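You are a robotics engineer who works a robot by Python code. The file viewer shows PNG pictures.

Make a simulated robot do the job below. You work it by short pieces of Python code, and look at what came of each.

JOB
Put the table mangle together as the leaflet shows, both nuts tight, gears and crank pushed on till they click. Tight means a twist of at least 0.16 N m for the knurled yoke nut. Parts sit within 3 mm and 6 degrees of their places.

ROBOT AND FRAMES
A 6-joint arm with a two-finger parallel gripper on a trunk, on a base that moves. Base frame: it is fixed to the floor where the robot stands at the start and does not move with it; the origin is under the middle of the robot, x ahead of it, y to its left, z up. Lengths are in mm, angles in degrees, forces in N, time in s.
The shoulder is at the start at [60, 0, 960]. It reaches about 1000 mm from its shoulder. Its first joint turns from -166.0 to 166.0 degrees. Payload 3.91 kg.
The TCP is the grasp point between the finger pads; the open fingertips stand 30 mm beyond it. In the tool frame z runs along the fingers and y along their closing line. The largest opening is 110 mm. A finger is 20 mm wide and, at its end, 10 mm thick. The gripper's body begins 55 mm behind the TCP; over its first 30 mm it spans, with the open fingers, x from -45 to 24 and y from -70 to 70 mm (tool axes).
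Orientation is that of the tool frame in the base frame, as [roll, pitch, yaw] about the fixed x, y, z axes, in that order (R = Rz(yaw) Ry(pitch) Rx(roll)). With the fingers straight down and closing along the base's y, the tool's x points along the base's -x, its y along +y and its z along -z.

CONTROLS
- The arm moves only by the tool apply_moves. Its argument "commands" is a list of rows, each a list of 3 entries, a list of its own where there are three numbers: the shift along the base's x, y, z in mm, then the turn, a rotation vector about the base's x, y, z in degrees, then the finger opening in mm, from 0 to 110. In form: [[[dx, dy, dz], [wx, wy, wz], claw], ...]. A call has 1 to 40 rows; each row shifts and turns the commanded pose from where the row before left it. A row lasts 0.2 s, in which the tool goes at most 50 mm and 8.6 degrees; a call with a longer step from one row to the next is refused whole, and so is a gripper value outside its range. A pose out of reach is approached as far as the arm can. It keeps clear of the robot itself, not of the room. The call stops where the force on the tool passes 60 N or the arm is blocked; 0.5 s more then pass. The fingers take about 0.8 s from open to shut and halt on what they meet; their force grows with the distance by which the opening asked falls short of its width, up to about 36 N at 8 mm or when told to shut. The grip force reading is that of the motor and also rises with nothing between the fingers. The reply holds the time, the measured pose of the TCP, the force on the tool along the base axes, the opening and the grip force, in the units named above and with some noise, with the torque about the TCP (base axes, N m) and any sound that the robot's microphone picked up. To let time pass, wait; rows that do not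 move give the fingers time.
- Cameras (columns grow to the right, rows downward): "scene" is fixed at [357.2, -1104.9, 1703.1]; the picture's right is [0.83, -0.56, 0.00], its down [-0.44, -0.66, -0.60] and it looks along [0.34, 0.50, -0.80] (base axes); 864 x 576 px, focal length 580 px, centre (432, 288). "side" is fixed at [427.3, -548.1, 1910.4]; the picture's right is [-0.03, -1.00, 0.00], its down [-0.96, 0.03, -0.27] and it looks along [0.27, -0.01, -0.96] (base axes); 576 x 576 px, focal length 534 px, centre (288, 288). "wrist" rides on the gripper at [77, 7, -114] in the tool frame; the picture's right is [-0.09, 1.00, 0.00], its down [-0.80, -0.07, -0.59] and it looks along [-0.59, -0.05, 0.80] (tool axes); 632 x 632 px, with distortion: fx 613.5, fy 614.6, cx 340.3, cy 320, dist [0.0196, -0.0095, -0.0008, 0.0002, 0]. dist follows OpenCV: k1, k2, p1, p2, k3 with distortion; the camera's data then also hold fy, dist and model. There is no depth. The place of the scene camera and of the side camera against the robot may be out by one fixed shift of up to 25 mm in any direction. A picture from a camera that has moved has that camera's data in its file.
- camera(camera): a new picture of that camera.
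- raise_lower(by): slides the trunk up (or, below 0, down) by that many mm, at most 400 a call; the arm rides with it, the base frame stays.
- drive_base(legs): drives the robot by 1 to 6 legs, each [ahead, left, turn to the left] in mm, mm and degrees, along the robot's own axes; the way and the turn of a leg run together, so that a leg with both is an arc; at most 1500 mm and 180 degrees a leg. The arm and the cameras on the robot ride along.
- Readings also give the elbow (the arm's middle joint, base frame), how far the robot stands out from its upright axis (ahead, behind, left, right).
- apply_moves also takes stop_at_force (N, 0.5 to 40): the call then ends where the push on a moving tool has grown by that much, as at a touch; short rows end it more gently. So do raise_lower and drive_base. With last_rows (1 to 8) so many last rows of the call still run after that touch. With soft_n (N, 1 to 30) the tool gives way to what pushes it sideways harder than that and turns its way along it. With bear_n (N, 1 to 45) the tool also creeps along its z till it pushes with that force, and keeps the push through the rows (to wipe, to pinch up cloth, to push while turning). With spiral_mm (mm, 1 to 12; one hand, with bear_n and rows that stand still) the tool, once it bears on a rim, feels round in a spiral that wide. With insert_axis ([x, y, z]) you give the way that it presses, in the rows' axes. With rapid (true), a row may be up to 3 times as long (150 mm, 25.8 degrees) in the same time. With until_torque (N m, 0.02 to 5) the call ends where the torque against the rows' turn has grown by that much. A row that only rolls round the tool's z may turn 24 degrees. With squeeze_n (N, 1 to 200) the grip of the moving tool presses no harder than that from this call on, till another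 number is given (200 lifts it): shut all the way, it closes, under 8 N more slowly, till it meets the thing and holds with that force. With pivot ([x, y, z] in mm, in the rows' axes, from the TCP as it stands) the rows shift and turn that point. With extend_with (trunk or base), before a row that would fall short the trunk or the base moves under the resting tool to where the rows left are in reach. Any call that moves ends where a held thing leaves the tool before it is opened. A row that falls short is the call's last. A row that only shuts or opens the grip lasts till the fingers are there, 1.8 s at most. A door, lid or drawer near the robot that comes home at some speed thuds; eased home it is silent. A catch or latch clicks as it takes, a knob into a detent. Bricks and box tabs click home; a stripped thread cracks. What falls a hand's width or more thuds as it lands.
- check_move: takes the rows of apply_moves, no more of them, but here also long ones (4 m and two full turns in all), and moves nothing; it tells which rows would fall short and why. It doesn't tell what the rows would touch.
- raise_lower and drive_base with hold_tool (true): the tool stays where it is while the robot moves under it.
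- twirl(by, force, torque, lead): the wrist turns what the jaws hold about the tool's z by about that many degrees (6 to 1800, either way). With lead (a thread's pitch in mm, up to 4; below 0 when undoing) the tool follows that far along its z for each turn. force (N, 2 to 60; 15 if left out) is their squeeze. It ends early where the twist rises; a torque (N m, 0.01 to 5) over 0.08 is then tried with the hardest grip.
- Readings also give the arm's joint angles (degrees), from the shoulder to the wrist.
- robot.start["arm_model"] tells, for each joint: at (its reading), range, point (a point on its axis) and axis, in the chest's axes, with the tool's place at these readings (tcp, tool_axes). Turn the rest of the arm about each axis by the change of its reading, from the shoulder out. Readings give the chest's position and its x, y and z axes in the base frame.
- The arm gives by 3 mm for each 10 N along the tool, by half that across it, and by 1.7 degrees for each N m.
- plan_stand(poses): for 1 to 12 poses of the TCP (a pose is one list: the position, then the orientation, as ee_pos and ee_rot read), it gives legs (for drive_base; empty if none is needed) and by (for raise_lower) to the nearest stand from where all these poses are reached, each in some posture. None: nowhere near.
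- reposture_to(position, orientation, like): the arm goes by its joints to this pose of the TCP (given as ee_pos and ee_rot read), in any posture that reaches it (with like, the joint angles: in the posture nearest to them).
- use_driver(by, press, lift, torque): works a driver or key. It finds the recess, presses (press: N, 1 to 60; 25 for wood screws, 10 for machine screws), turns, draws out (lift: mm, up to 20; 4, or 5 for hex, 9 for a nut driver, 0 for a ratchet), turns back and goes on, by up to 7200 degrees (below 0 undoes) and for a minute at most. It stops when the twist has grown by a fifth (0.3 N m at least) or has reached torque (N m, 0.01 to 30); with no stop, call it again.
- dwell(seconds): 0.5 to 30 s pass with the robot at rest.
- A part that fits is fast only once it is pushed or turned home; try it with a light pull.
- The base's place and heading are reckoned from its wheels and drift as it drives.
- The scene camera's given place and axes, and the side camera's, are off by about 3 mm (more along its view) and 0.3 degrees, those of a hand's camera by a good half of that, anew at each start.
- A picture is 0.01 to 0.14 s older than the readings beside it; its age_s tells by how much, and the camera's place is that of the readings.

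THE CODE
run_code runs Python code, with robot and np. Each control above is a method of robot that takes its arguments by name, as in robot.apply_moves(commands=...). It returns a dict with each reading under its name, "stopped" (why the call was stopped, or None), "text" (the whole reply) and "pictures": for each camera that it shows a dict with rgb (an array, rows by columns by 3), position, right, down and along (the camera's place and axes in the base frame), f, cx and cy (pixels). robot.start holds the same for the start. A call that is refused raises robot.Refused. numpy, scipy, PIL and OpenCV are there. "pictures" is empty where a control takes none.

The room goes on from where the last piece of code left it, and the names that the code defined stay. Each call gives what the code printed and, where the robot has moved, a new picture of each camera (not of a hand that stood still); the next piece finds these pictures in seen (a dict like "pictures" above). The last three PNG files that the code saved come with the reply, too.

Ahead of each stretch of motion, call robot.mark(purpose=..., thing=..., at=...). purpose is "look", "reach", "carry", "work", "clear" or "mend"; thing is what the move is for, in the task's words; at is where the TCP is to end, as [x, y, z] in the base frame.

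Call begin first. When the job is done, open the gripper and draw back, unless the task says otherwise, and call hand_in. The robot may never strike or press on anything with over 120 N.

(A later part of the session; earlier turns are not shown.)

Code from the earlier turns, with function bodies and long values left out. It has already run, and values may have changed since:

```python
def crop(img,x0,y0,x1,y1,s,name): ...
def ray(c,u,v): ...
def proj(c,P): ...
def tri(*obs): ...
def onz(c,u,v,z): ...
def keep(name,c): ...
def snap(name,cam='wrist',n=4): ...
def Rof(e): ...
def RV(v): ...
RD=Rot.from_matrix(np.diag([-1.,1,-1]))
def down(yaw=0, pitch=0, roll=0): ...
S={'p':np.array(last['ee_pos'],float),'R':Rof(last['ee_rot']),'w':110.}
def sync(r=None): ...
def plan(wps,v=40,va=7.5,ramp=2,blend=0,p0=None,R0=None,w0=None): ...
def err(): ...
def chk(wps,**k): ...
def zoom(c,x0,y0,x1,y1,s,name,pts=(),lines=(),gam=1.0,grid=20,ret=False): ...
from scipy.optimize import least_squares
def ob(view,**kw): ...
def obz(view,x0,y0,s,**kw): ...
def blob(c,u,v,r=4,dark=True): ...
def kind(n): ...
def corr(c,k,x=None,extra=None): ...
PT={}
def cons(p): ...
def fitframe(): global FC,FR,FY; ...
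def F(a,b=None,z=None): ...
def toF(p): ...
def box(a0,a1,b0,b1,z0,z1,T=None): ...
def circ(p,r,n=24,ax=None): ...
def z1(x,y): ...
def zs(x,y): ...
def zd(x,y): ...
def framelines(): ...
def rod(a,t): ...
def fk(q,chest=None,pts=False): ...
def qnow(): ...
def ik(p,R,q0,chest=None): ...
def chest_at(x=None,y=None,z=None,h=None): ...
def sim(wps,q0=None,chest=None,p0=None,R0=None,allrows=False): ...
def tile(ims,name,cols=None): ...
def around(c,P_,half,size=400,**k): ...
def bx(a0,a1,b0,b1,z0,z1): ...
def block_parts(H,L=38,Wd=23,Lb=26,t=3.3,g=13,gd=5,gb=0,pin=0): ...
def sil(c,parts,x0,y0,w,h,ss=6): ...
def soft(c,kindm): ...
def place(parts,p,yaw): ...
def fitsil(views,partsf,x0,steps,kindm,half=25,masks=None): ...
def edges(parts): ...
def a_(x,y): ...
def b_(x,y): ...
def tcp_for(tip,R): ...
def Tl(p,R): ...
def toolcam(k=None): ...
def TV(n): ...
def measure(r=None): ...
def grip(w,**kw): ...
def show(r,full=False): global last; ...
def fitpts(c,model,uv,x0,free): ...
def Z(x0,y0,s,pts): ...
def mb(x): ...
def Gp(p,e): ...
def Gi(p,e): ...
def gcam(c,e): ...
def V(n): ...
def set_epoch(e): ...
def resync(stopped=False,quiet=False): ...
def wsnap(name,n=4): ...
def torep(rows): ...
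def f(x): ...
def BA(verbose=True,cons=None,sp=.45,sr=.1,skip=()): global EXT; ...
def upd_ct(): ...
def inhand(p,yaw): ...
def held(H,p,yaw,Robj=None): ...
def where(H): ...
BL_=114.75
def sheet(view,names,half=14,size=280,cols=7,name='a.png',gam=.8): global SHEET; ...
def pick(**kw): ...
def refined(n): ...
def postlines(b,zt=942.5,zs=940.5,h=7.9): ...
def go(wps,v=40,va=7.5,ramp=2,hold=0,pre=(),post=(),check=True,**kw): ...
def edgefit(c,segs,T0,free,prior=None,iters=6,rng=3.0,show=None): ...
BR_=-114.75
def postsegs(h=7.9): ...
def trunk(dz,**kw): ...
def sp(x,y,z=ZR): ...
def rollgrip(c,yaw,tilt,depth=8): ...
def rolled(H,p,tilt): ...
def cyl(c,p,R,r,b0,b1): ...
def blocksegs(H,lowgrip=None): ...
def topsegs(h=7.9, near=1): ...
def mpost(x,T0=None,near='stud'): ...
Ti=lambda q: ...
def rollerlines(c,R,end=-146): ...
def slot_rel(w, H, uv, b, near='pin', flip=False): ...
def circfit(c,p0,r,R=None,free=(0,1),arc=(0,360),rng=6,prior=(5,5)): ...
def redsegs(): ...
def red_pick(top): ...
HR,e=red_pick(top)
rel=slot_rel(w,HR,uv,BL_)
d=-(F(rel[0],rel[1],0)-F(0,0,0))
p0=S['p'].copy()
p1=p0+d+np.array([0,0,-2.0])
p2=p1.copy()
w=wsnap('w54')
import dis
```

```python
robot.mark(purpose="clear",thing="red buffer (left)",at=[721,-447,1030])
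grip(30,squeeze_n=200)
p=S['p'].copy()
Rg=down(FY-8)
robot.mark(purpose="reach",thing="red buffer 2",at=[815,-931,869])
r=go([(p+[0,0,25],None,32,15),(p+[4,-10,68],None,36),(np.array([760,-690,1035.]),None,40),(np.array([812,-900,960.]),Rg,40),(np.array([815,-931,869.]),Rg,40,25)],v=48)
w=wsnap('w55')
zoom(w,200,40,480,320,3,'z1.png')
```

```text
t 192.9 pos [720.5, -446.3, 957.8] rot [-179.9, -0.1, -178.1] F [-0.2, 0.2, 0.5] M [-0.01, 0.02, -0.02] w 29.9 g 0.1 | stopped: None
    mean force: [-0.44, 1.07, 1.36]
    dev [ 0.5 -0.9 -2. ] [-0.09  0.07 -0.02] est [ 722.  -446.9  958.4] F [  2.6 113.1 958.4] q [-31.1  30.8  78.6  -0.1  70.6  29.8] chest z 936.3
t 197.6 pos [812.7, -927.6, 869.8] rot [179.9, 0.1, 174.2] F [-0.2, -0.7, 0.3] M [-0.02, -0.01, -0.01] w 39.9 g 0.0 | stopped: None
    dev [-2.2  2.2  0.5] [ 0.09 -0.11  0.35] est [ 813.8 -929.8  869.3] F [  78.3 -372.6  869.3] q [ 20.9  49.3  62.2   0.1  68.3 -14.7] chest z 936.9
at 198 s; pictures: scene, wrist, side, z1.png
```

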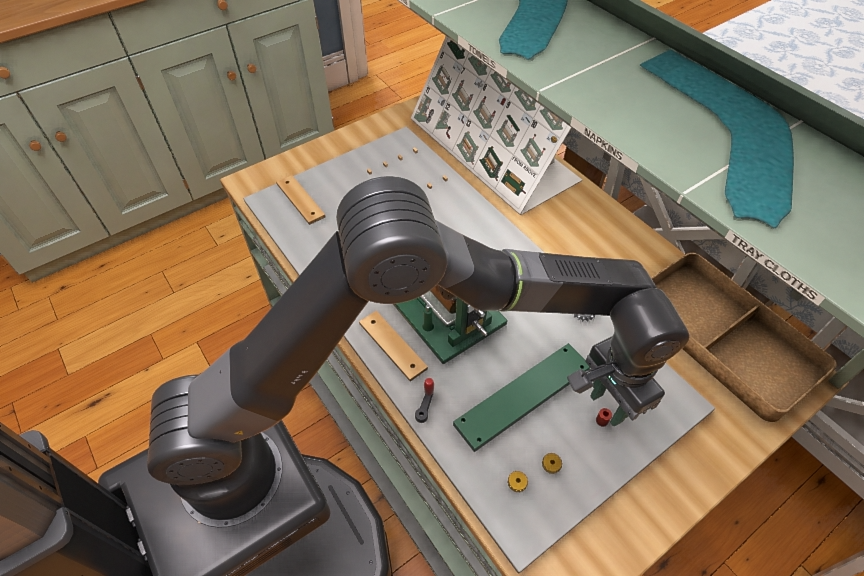

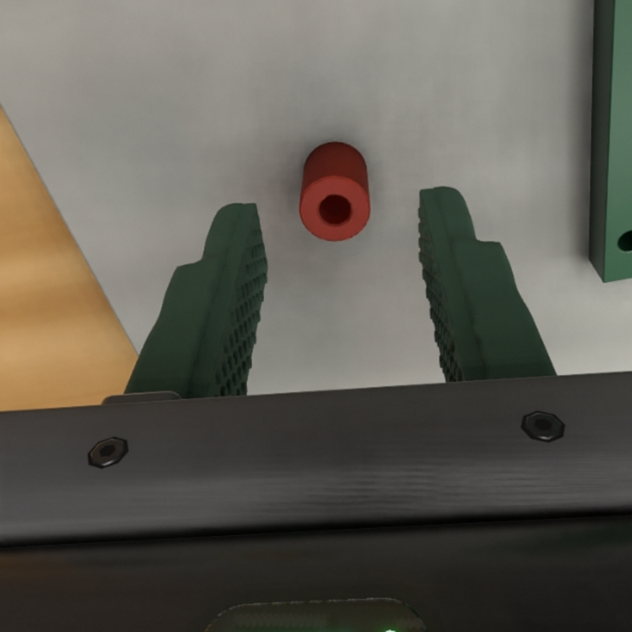

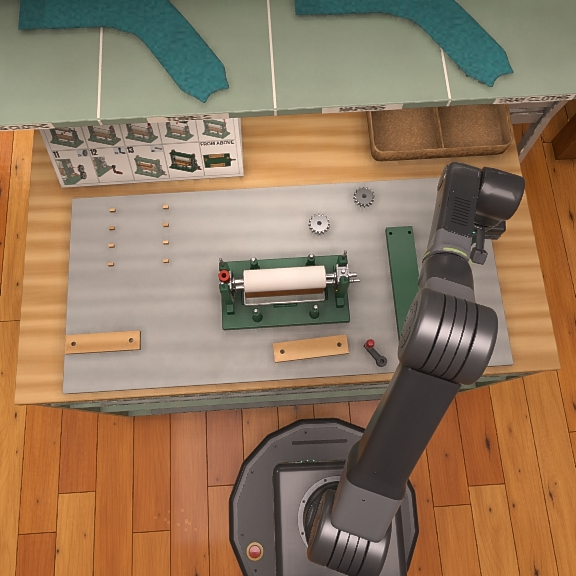

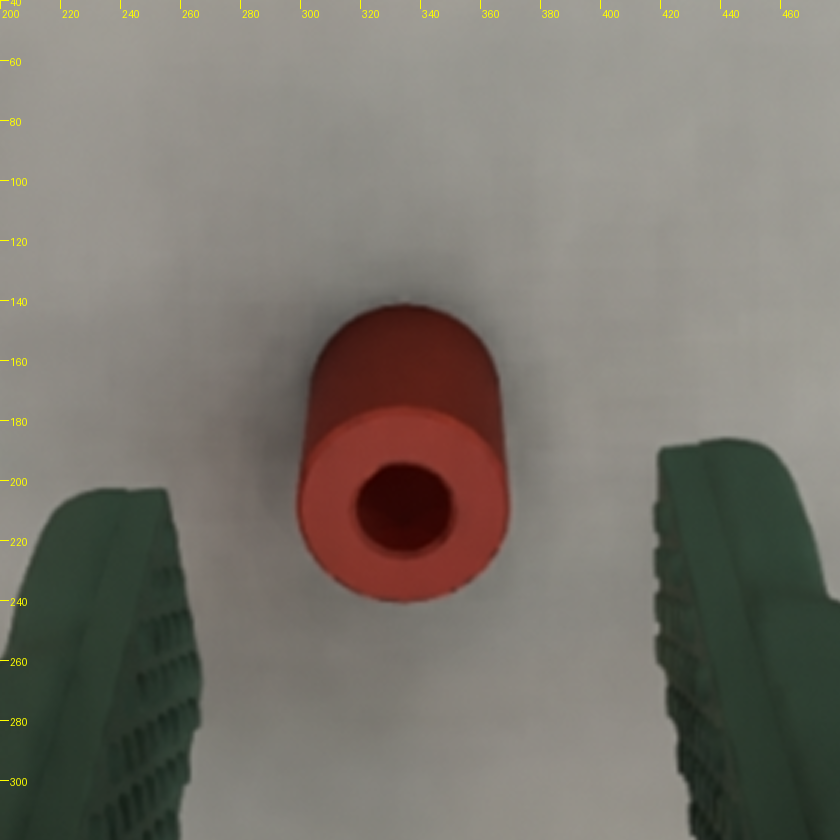

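```python
top=onz(w,335.0,208.6,820.4); print(top, onz(w,*blob(w,335,208,22),820.4))
robot.mark(purpose="reach",thing="red buffer 2",at=[float(top[0]),float(top[1]),833])
HR,e=red_pick(top)
print(HR,e)
zoom(V('tmp'),240,140,440,340,4,'z1.png')
```

```text
[ 817.  -932.1  820.4] [ 817.3 -932.2  820.4]
t 199.0 pos [817.1, -930.2, 833.5] rot [180.0, 0.3, 174.0] F [0.5, -0.4, -0.6] M [-0.01, -0.03, 0.0] w 31.8 g 0.0 | stopped: None
    dev [0.5 0.7 0.2] [ 0.06 -0.3   0.05] est [ 817.6 -932.1  833.5] F [  82.  -374.9  833.5] q [ 21.1  52.5  62.4   0.1  64.6 -14.5] chest z 936.9
t 200.4 pos [817.5, -931.2, 832.8] rot [179.9, 0.2, 174.1] F [0.3, 0.2, 0.7] M [0.02, -0.02, 0.01] w 19.7 g 21.5 | stopped: None
    mean force: [-0.09, 0.07, 0.13]
    dev [ 1.3 -0.2 -0.2] [ 0.11 -0.11  0.1 ] est [ 818.2 -932.4  833.4] F [  82.6 -375.3  833.4] q [ 21.1  52.7  62.    0.2  65.1 -14.6] chest z 936.9
[ 1.29039416  0.0514467  40.85387067]
[-1.6  -0.21  1.38  0.    0.    0.  ] [ 2.89005851 -0.20909473 39.47625514] 0.51 32/32
(array([ 2.89005851, -0.20909473, 39.47625514]), Rotation.from_matrix(array([[-1.,  0.,  0.],
                            [ 0.,  1.,  0.],
                            [ 0.,  0., -1.]]))) 0.51
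at 200 s; pictures: scene, wrist, side, z1.png
```

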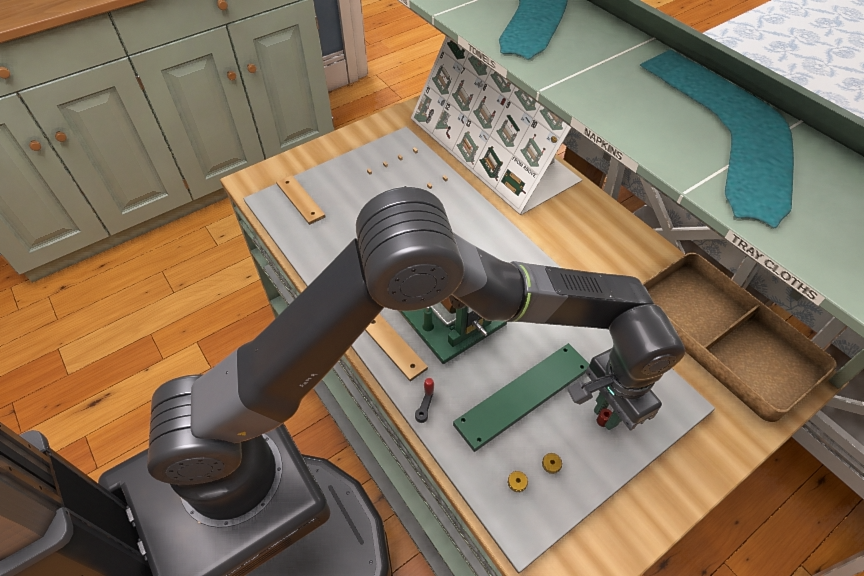

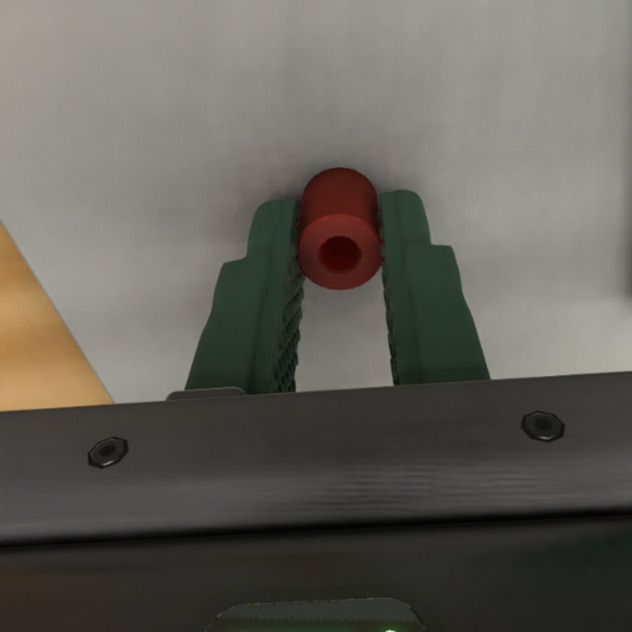

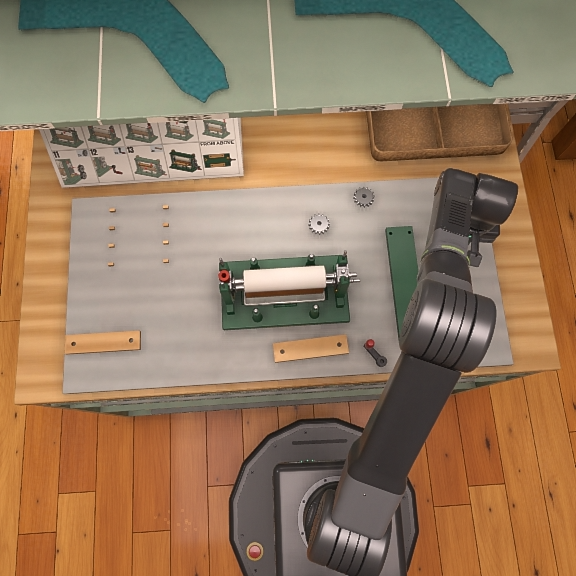

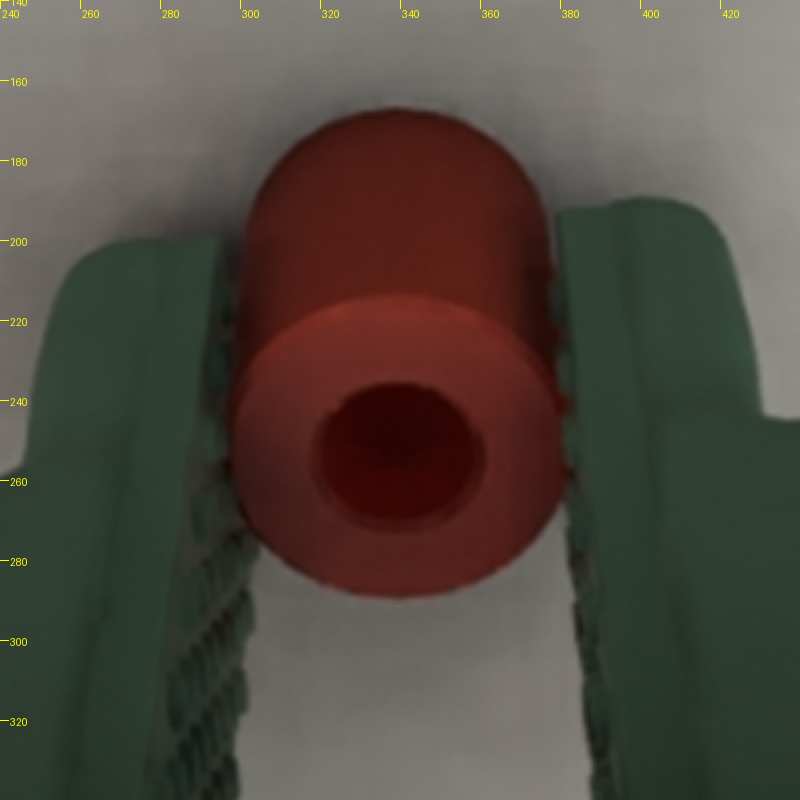

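```python
Rp=down(FY)
tgt=F(1.0,BR_-0.7,936.5)-Rp.apply(HR[0])
robot.mark(purpose="carry",thing="red buffer (right)",at=[float(tgt[0]),float(tgt[1]),959])
p=S['p'].copy()
r=go([(p+[0,0,30],None,None,20),(p+[-25,70,130],None,None),(tgt+[3,-45,38],Rp,None),(tgt+[0,0,20],Rp,None,22),(tgt,Rp,None,10)],v=45,hold=1)
print(toF(where(HR)[0]))
w=wsnap('w56')
zoom(w,260,70,420,230,5,'z1.png')
```

```text
t 204.2 pos [729.3, -673.5, 974.7] rot [-179.7, -0.2, -178.0] F [-0.3, -0.5, -0.1] M [0.03, 0.0, -0.01] w 19.7 g 21.4 | stopped: None
    dev [-0.5  0.8 -1.5] [-0.25  0.22  0.12] est [ 730.6 -674.7  975.2] F [   3.6 -114.8  975.2] q [-5.1 25.6 83.5 -0.2 71.1  3.7] chest z 936.6
[   0.6264605  -115.13493749  935.70456108]
at 204 s; pictures: scene, wrist, side, z1.png
```

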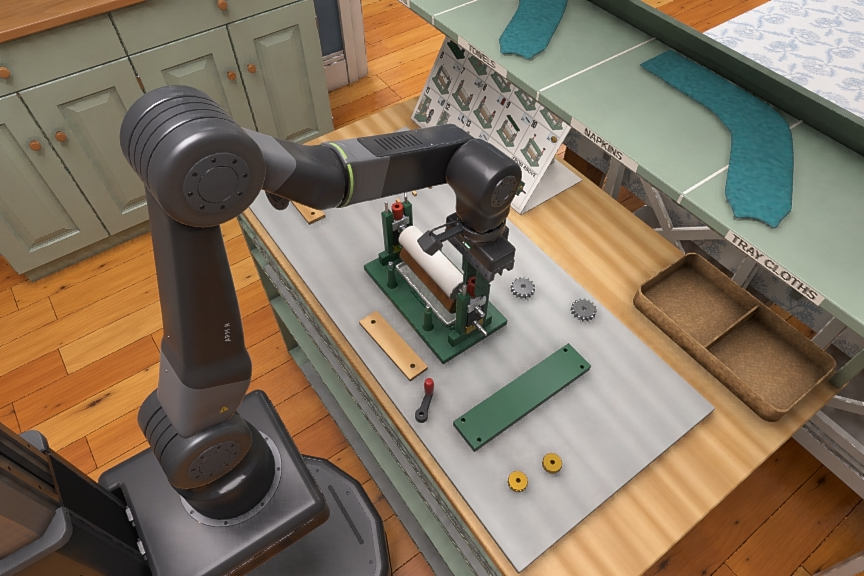

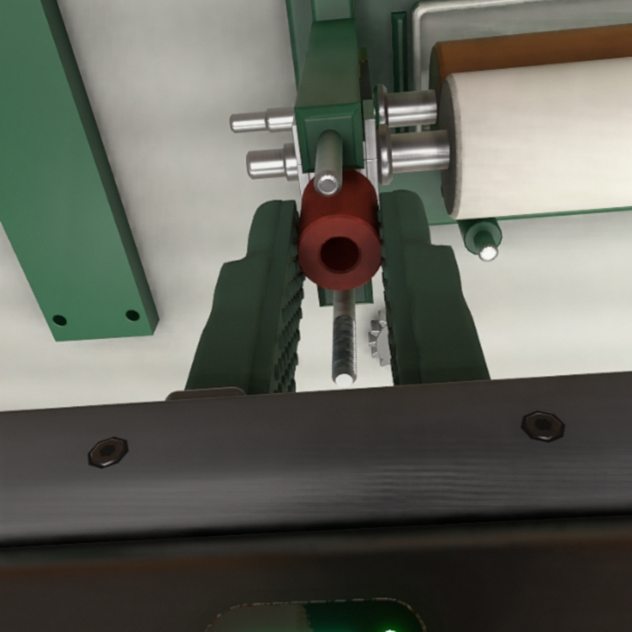

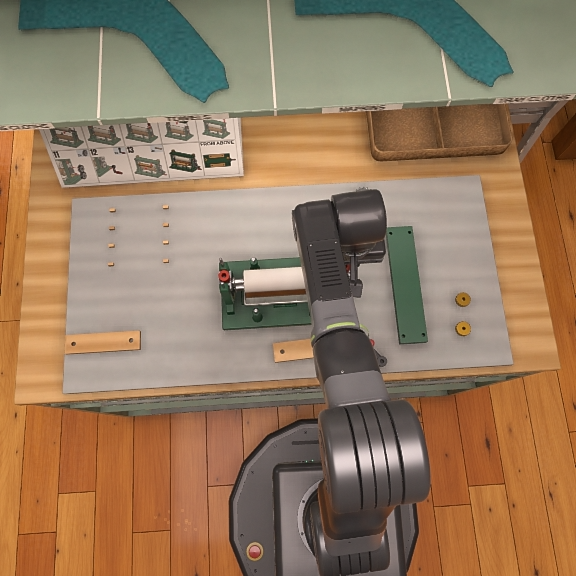

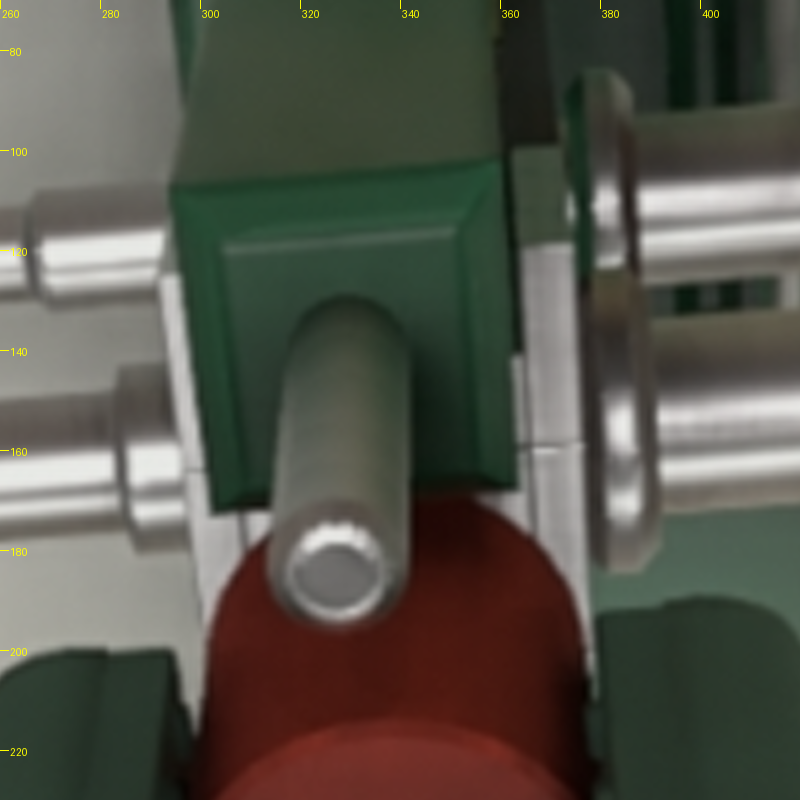

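```python
uv=Z(260,70,5,[(170,186),(500,158),(212,514),(518,490),(336,577)])
rel=slot_rel(w,HR,uv,BR_)
print(rel)
```

```text
post [ 2.05 -0.89  0.    8.1 ] 0.79 rel [ -1.43   0.58 935.65]
[ -1.43305841   0.57803464 935.64901592]
at 204 s; pictures: none, as the robot has not moved
```

```python
d=F(1.1,-0.6,0)-F(0,0,0)
p0=S['p'].copy()
p1=p0+d+np.array([0,0,-1.5])
p2=p1.copy(); p2[2]=p0[2]-(935.65-914.5)
r=go([(p1,None,None,3),(p2,None,None,4)],stop_at_force=11)
print(toF(where(HR)[0]))
w=wsnap('w57')
zoom(w,200,60,480,340,3,'z1.png')
```

```text
t 205.7 pos [730.9, -674.8, 971.1] rot [-179.9, -0.3, -178.0] F [-1.2, 0.7, 0.0] M [0.05, 0.06, -0.03] w 19.7 g 21.8 | stopped: stopped in row 5: the force on the tool changed by as much as was asked; the commanded pose now lies on the row's line, as far along as the tool got
    stopped in row 5: the force on the tool changed by as much as was asked; the commanded pose now lies on the row's line, as far along as the tool got
    dev [-0.3 -0.2 16.6] [-0.06  0.28  0.08] est [ 731.6 -675.7  971. ] F [   4.6 -115.9  971. ] q [-4.9 26.1 83.4 -0.1 70.9  3.5] chest z 936.5
[   1.47944704 -116.16317981  931.57690093]
at 206 s; pictures: scene, wrist, side, z1.png
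```

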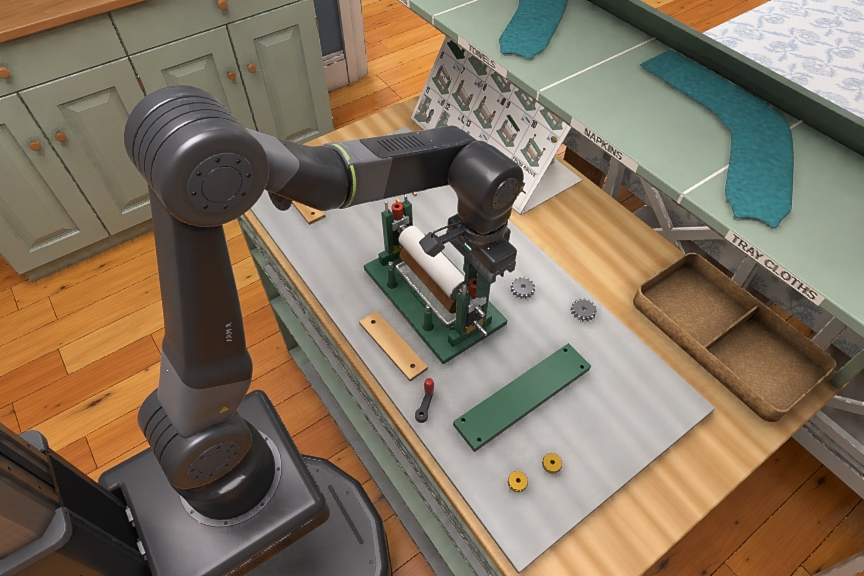

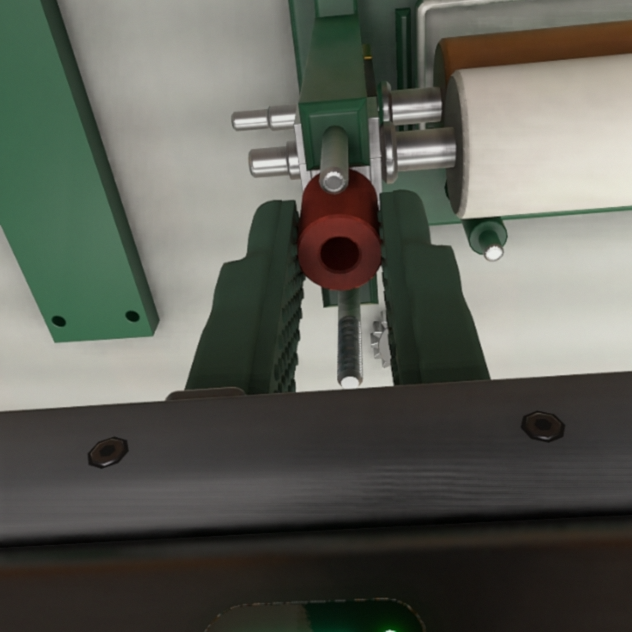

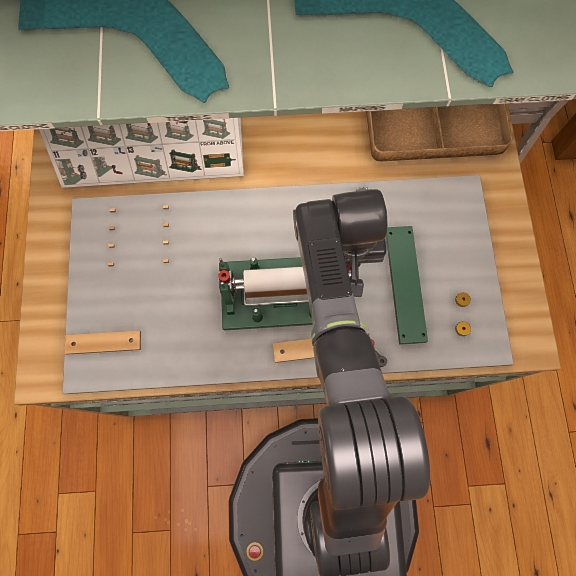

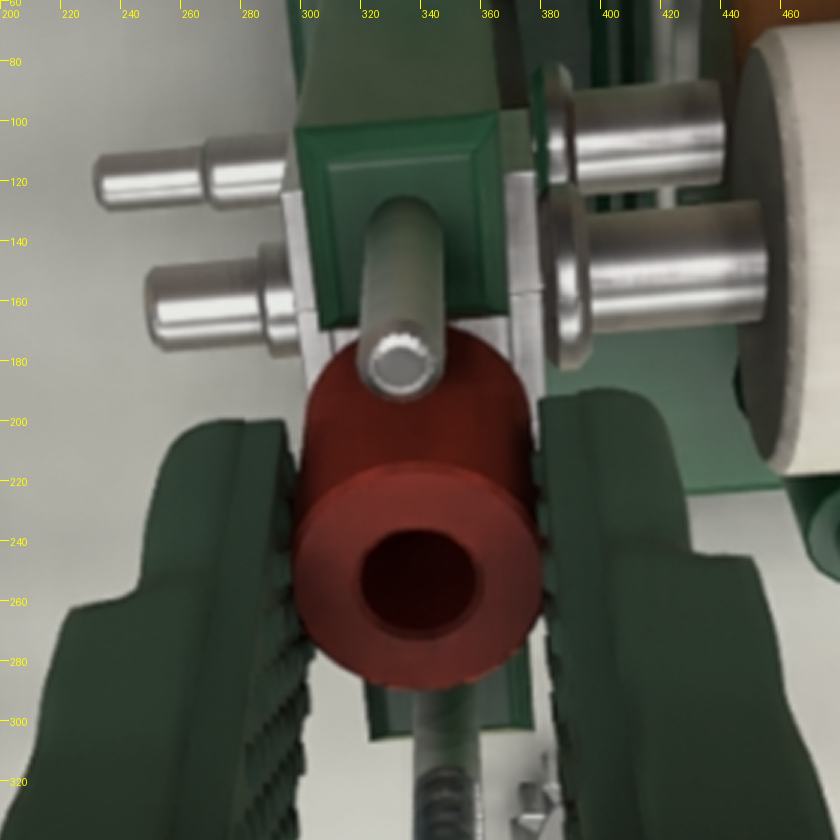

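```python
zoom(w,260,70,420,230,5,'z1.png')
uv=Z(200,60,3,[(296,128),(497,111),(320,329),(508,314),(401,367)])
rel=slot_rel(w,HR,uv,BR_)
print(rel)
for n,pts in (('w54',[(299,218),(511,203),(322,424),(523,408),(411,491)]),):
    pass
```

```text
post [ 0.65 -0.37  0.    7.99] 0.74 rel [  0.81  -0.96 931.52]
[  0.81319706  -0.95962942 931.5199289 ]
at 206 s; pictures: z1.png
```

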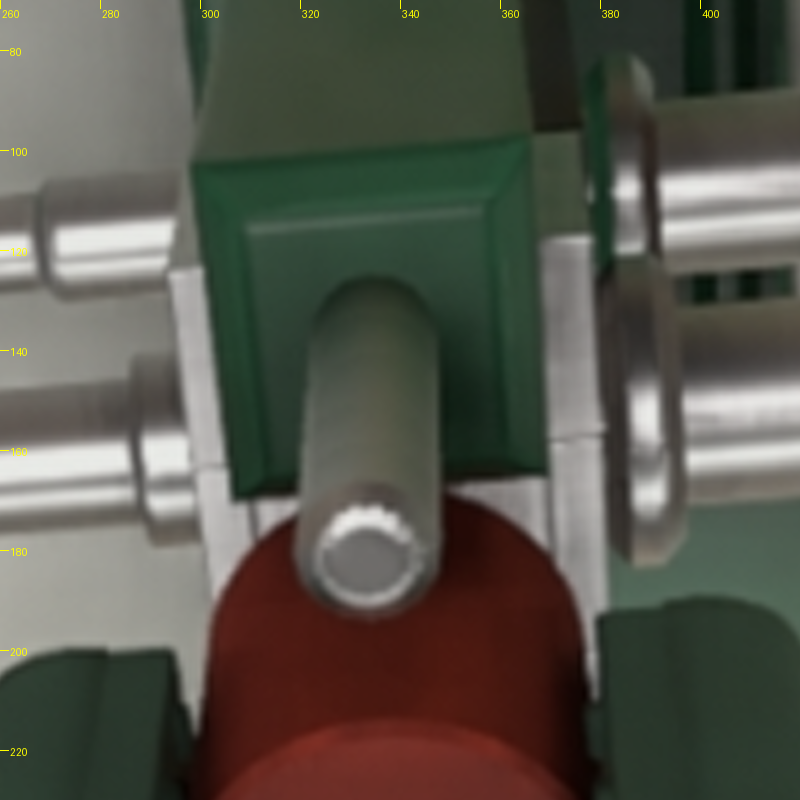

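```python
HR1=(np.array([0.577,-0.19,39.93]),RD.inv())
uv1=Z(200,60,3,[(299,218),(511,203),(322,424),(523,408),(411,491)])
from functools import partial
c54=V('w54')
# camera-frame evaluation
def post_in_tool(name,uv,b):
    t=TV(name)
    P=np.array([[-29,-8,940.3],[-29,8,940.3],[-13,-8,940.3],[-13,8,940.3],[-21,0,968.7]])
    def res(x):
        Q=RD.inv().apply(P-[0,0,940.3])+x[:3]
        return (proj(t,Q)-uv).ravel()
    s=least_squares(res,[0,0,30.])
    return s.x, np.sqrt(np.mean(s.fun**2))
print(post_in_tool('w54',uv1,BL_))
print(post_in_tool('w53',Z(260,70,5,[(158,197),(482,168),(201,519),(505,493),(324,586)]),BL_))
print(post_in_tool('w56',Z(260,70,5,[(170,186),(500,158),(212,514),(518,490),(336,577)]),BL_))
print(post_in_tool('w57',Z(260,70,5,[(191,163),(532,133),(235,501),(550,474),(369,560)]),BL_))
t=TV('w57')
for n in ['w53','w54','tmp','w56','w57']:
    t=TV(n)
    x,T,e,k=edgefit(t,redsegs(),(np.array([1.5,0,39.9]),RD.inv()),[0,1,2],prior=[5,5,0.01],rng=6)
    print(n,T[0].round(2),e,k)
```

```text
(array([ 0.5992451 ,  1.2135942 , 19.39689181]), np.float64(0.714855398742349))
(array([ 0.92374187, -1.49755201, 35.5597553 ]), np.float64(0.6869956805754532))
(array([ 1.78238148, -0.75130604, 34.13421709]), np.float64(0.9346605204740602))
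(array([ 3.77551562,  0.81794685, 30.89047101]), np.float64(0.9320130040707258))
w53 [ 0.55 -0.19 39.9 ] 0.51 28/32
w54 [ 0.39 -0.16 39.9 ] 0.22 15/32
tmp [ 2.66 -0.22 39.9 ] 0.32 32/32
w56 [ 2.56 -0.22 39.9 ] 0.46 29/32
w57 [ 2.65 -0.21 39.9 ] 0.47 29/32
at 206 s; pictures: none, as the robot has not moved
```

```python
robot.mark(purpose="mend",thing="red buffer (right)",at=[730.6,-675,959])
d=F(-1.0,0.8,0)-F(0,0,0)
p0=S['p'].copy()
p1=p0+d+np.array([0,0,0.8])
p2=p1.copy(); p2[2]=p0[2]-(931.5-914.5)
r=go([(p1,None,None,1.5),(p2,None,None,3.5)],stop_at_force=11)
print(toF(where(HR)[0]))
w=wsnap('w58')
zoom(w,200,60,480,340,3,'z1.png')
```

```text
t 207.4 pos [730.3, -674.1, 959.5] rot [-179.9, -0.2, -177.9] F [-1.2, -0.5, 9.0] M [0.06, 0.04, -0.02] w 19.7 g 22.6 | stopped: None
    dev [ 0.4 -0.6  5.5] [-0.02 -0.13  0.07] est [ 730.9 -675.6  959.5] F [   4.  -115.7  959.5] q [-5.  26.7 84.7 -0.1 68.8  3.5] chest z 935.3
[   0.93224574 -116.02447193  920.07399444]
at 207 s; pictures: scene, wrist, side, z1.png
```

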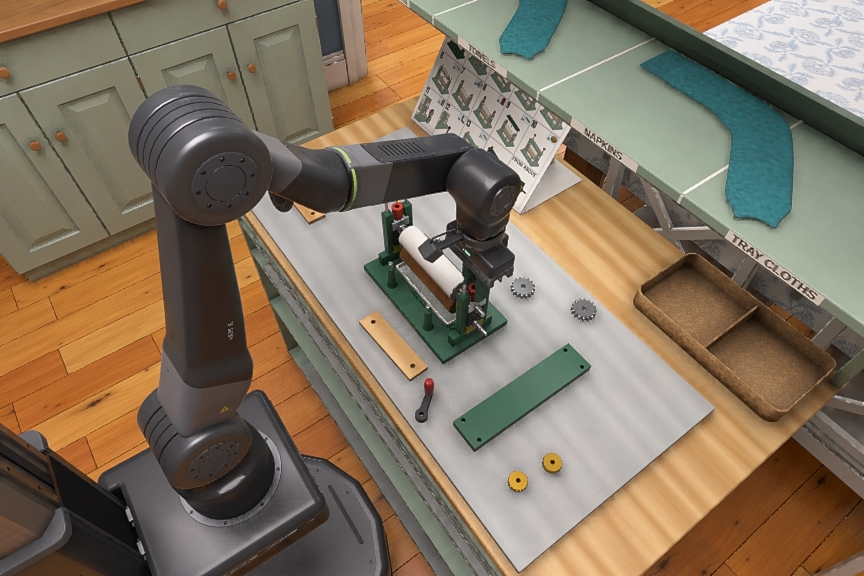

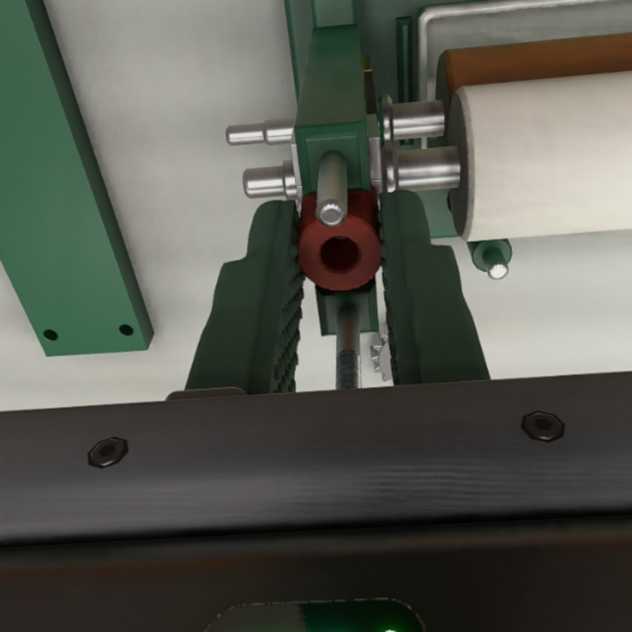

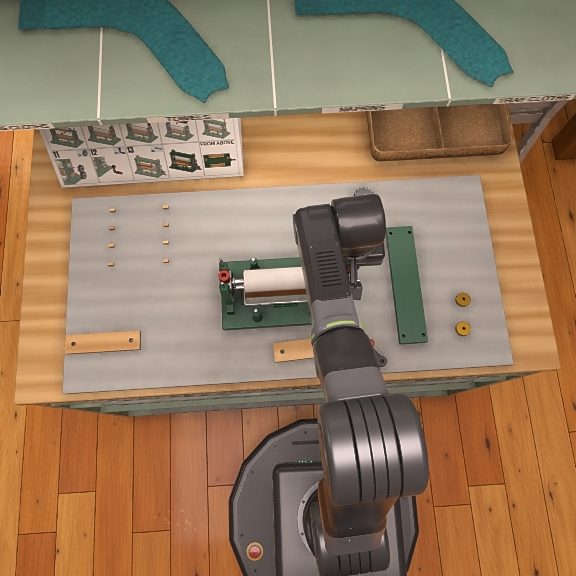

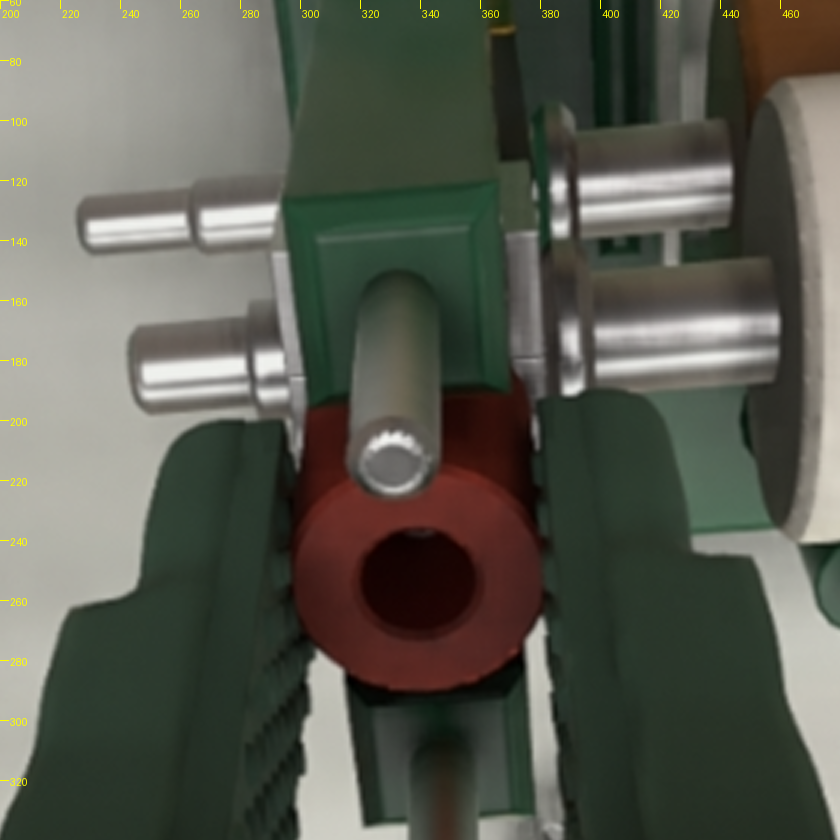

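```python
robot.mark(purpose="clear",thing="red buffer (right)",at=[731,-676,995])
grip(30,squeeze_n=200)
p=S['p'].copy()
H4=np.array([PT[k] for k in ['ykFL','ykFR','ykBL','ykBR']]); yc=H4.mean(0); ax=(H4[2]+H4[3]-H4[0]-H4[1])/2; yy=np.degrees(np.arctan2(ax[1],ax[0])); print(yc,yy,np.linalg.norm(ax))
Rg=down(yy)
robot.mark(purpose="reach",thing="yoke",at=[float(yc[0]),float(yc[1]),826])
r=go([(p+[0,0,18],None,30,14),(p+[1,-6,36],None,34,20),(p+[3,-70,42],None,60),(np.r_[yc[0],yc[1]+8,965],Rg,84),(np.r_[yc[:2],925],Rg,84,22)],v=40,hold=1)
w=wsnap('w59')
c=snap('side_y','side',4); c2=snap('scene_y','scene',4)
zoom(w,160,0,520,400,2.5,'z1.png')
```

```text
t 209.1 pos [730.5, -674.6, 959.3] rot [-179.9, -0.4, -178.0] F [0.0, -1.1, 0.6] M [0.01, 0.0, -0.04] w 29.5 g 0.0 | stopped: None
    mean force: [-0.17, 0.18, 0.74]
    dev [ 0.5  0.1 -0.2] [-0.    0.15 -0.12] est [ 731.2 -675.5  959.4] F [   4.2 -115.7  959.4] q [-5.  26.8 84.6 -0.2 69.   3.5] chest z 936.3
[ 734.16183298 -823.56694163  809.20454318] 1.865567157739528 229.51958081224993
t 211.5 pos [732.8, -822.5, 921.4] rot [-180.0, 0.5, -177.8] F [0.1, -0.4, -0.1] M [0.01, -0.02, 0.02] w 84.1 g 0.1 | stopped: None
    dev [-0.8 -0.1 -3.8] [ 0.03 -0.44  0.27] est [ 733.7 -823.6  922.9] F [   1.8 -263.8  922.9] q [ 12.8  32.6  82.4   0.1  64.5 -14.4] chest z 936.3
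at 211 s; pictures: scene, wrist, side, z1.png
```

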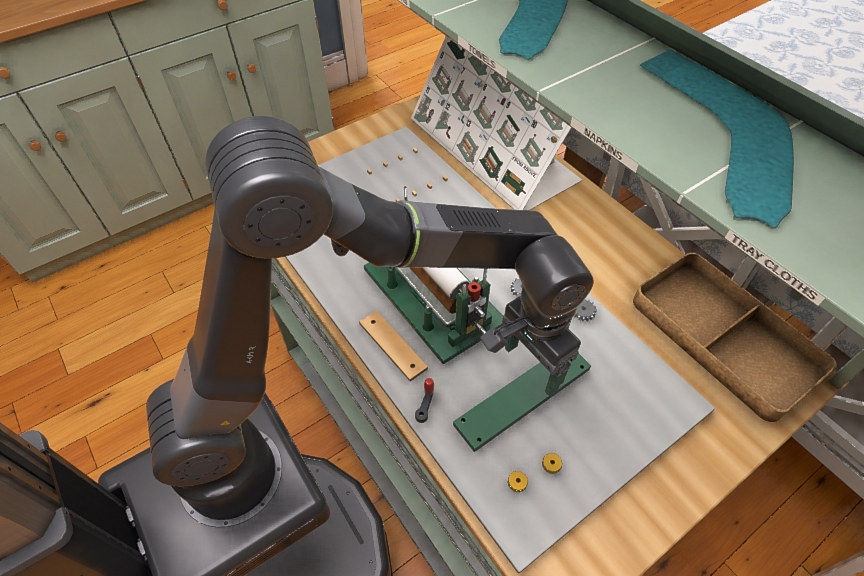

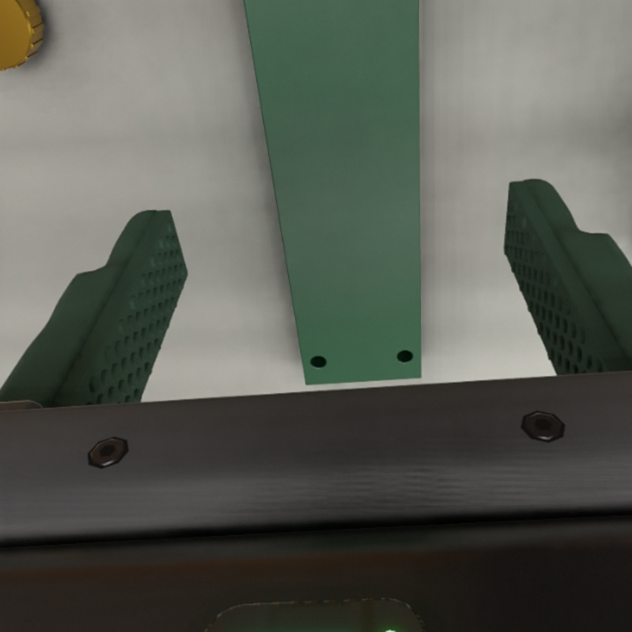

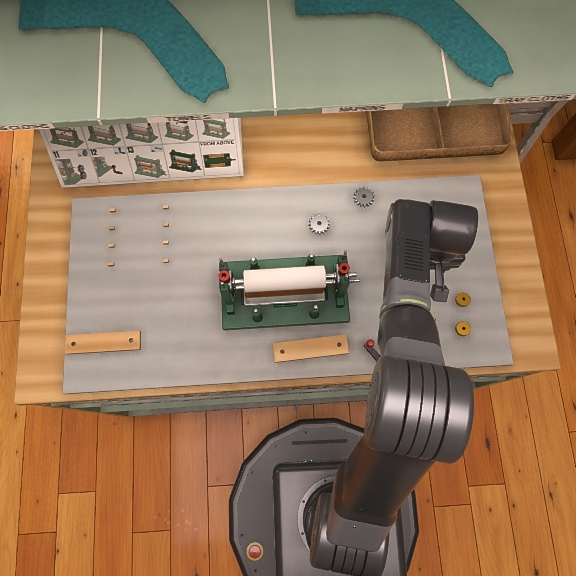

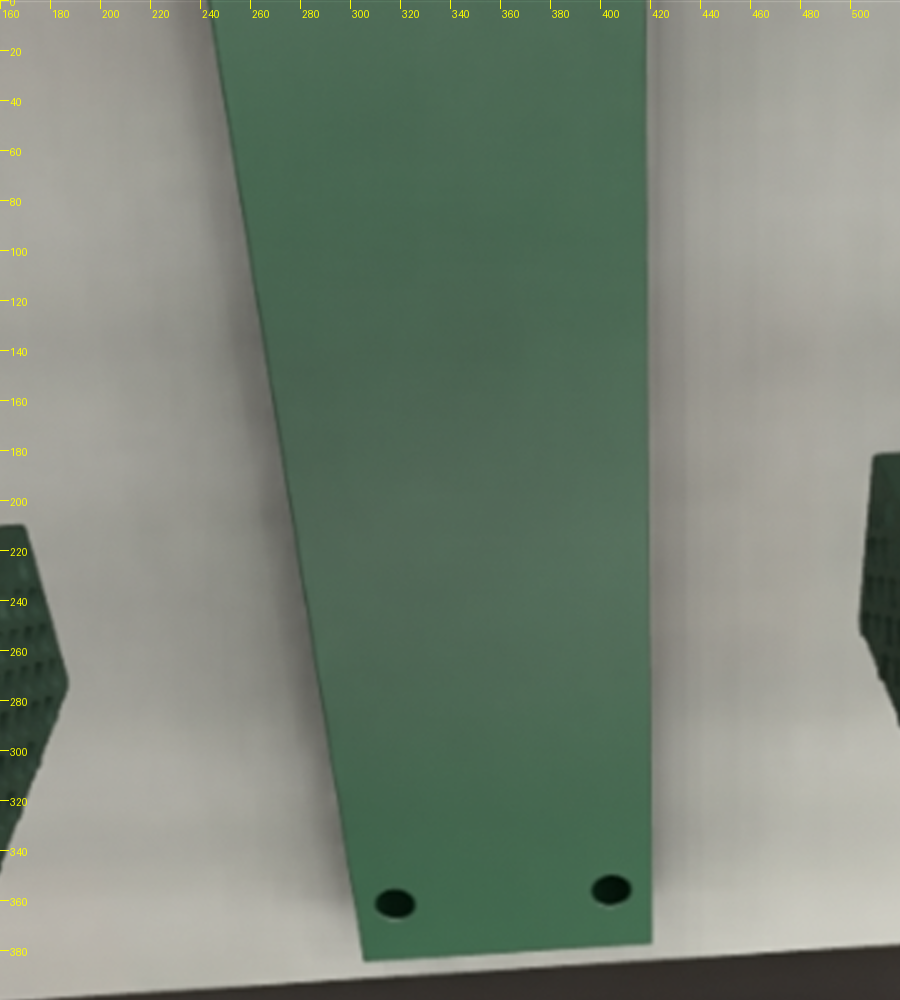

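```python
h1=blob(w,318,361,13); h2=blob(w,404,355.5,13); print(h1,h2)
for z in (806,808.4,809.2,810.4):
    a=onz(w,*h1,z); b=onz(w,*h2,z); print(z,a,b,np.linalg.norm(a-b))
def edge_sub(c,p0,p1,n=30,rng=4,ch=None):
    # subpixel edge points along the image segment p0-p1
    from scipy.ndimage import map_coordinates, gaussian_filter1d
    im=c['rgb'].astype(float); g=im.mean(2) if ch is None else im@np.array(ch,float)
    p0=np.array(p0,float);p1=np.array(p1,float); d=(p1-p0)/np.linalg.norm(p1-p0); nn=np.array([-d[1],d[0]])
    out=[]
    for t in np.linspace(0,1,n):
        q=p0+(p1-p0)*t; s=np.arange(-rng,rng+.01,.1)
        pr=np.mean([map_coordinates(g,[q[1]+s*nn[1]+k*d[1],q[0]+s*nn[0]+k*d[0]],order=1) for k in (-1,0,1)],0)
        gr=np.abs(np.gradient(gaussian_filter1d(pr,6))); gr[:4]=0; gr[-4:]=0; i=gr.argmax(); out.append(q+s[i]*nn)
    return np.array(out)
eL=edge_sub(w,(245.5,5),(304,378)); eR=edge_sub(w,(418.5,5),(420.5,372)); eE=edge_sub(w,(310,383.8),(416,377.3),12)
zt=809.2
for e in (eL,eR):
    P=np.array([onz(w,*q,zt) for q in e]); k=np.polyfit(P[:,0]-734,P[:,1],1); print(np.degrees(k[0]),k[1],np.std(np.polyval(k,P[:,0]-734)-P[:,1]))
P=np.array([onz(w,*q,zt) for q in eE]); print(P.mean(0))
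zoom(w,290,330,440,400,6,'z1.png')
```

```text
(np.float64(318.01), np.float64(361.25)) (np.float64(404.43), np.float64(355.75))
806 [ 853.3 -841.4  806. ] [ 852.  -798.8  806. ] 42.61983106489281
808.4 [ 851.3 -841.2  808.4] [ 850.  -799.   808.4] 42.22001894836149
809.2 [ 850.6 -841.1  809.2] [ 849.3 -799.1  809.2] 42.020114231163156
810.4 [ 849.6 -841.   810.4] [ 848.3 -799.2  810.4] 41.82021042510423
1.7980518303527722 -852.9647385152905 0.08230413357910148
1.733929911579896 -794.7001363801819 0.06523048005166523
[ 864.73333333 -819.66666667  809.2       ]
at 211 s; pictures: z1.png
```

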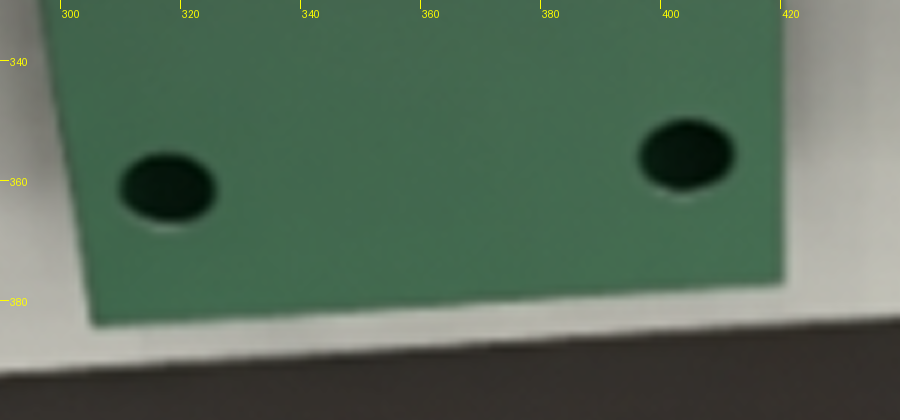

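```python
YC=np.array([735.25,-823.8,809.2]); YY=1.77
Rg=down(YY)
off=(S['tp']-S['p']); print(off)
pg=np.r_[YC[:2],825.3]
r=go([(pg+[0,0,30],Rg,80,30),(pg,Rg,74,10)],v=40,ramp=1,hold=1)
w=wsnap('w60'); print(S['tp'])
grip(0)
w=wsnap('w61'); print(S['tp'], (S['tR']*Rg.inv()).as_rotvec(degrees=True))
```

```text
[-0.16787014 -0.02728052 -0.81489658]
t 213.7 pos [732.4, -822.8, 822.1] rot [179.9, 0.0, -178.4] F [-0.3, -0.3, -0.1] M [0.02, 0.0, 0.02] w 74.0 g 0.0 | stopped: None
    dev [-1.7  0.1 -2.8] [ 0.08 -0.08 -0.22] est [ 734.3 -823.7  823.8] F [   2.4 -263.9  823.8] q [ 12.8  41.3  87.2   0.1  51.3 -13.9] chest z 936.3
[ 734.30572272 -823.74989037  823.77562876]
t 214.7 pos [732.2, -822.4, 822.3] rot [-180.0, -0.1, -178.4] F [0.6, -0.7, 1.3] M [0.05, 0.2, 0.01] w 57.6 g 35.9 | stopped: None
    mean force: [0.04, -0.26, -0.05]
    dev [-1.5  0.4 -1.9] [ 0.01  0.02 -0.14] est [ 734.  -823.5  823.5] F [   2.1 -263.7  823.5] q [ 12.7  41.3  87.3   0.   51.4 -13.8] chest z 936.3
[ 734.02046861 -823.53394217  823.54657797] [ 0.02604184 -0.00195256 -0.15310235]
at 215 s; pictures: scene, wrist, side
```

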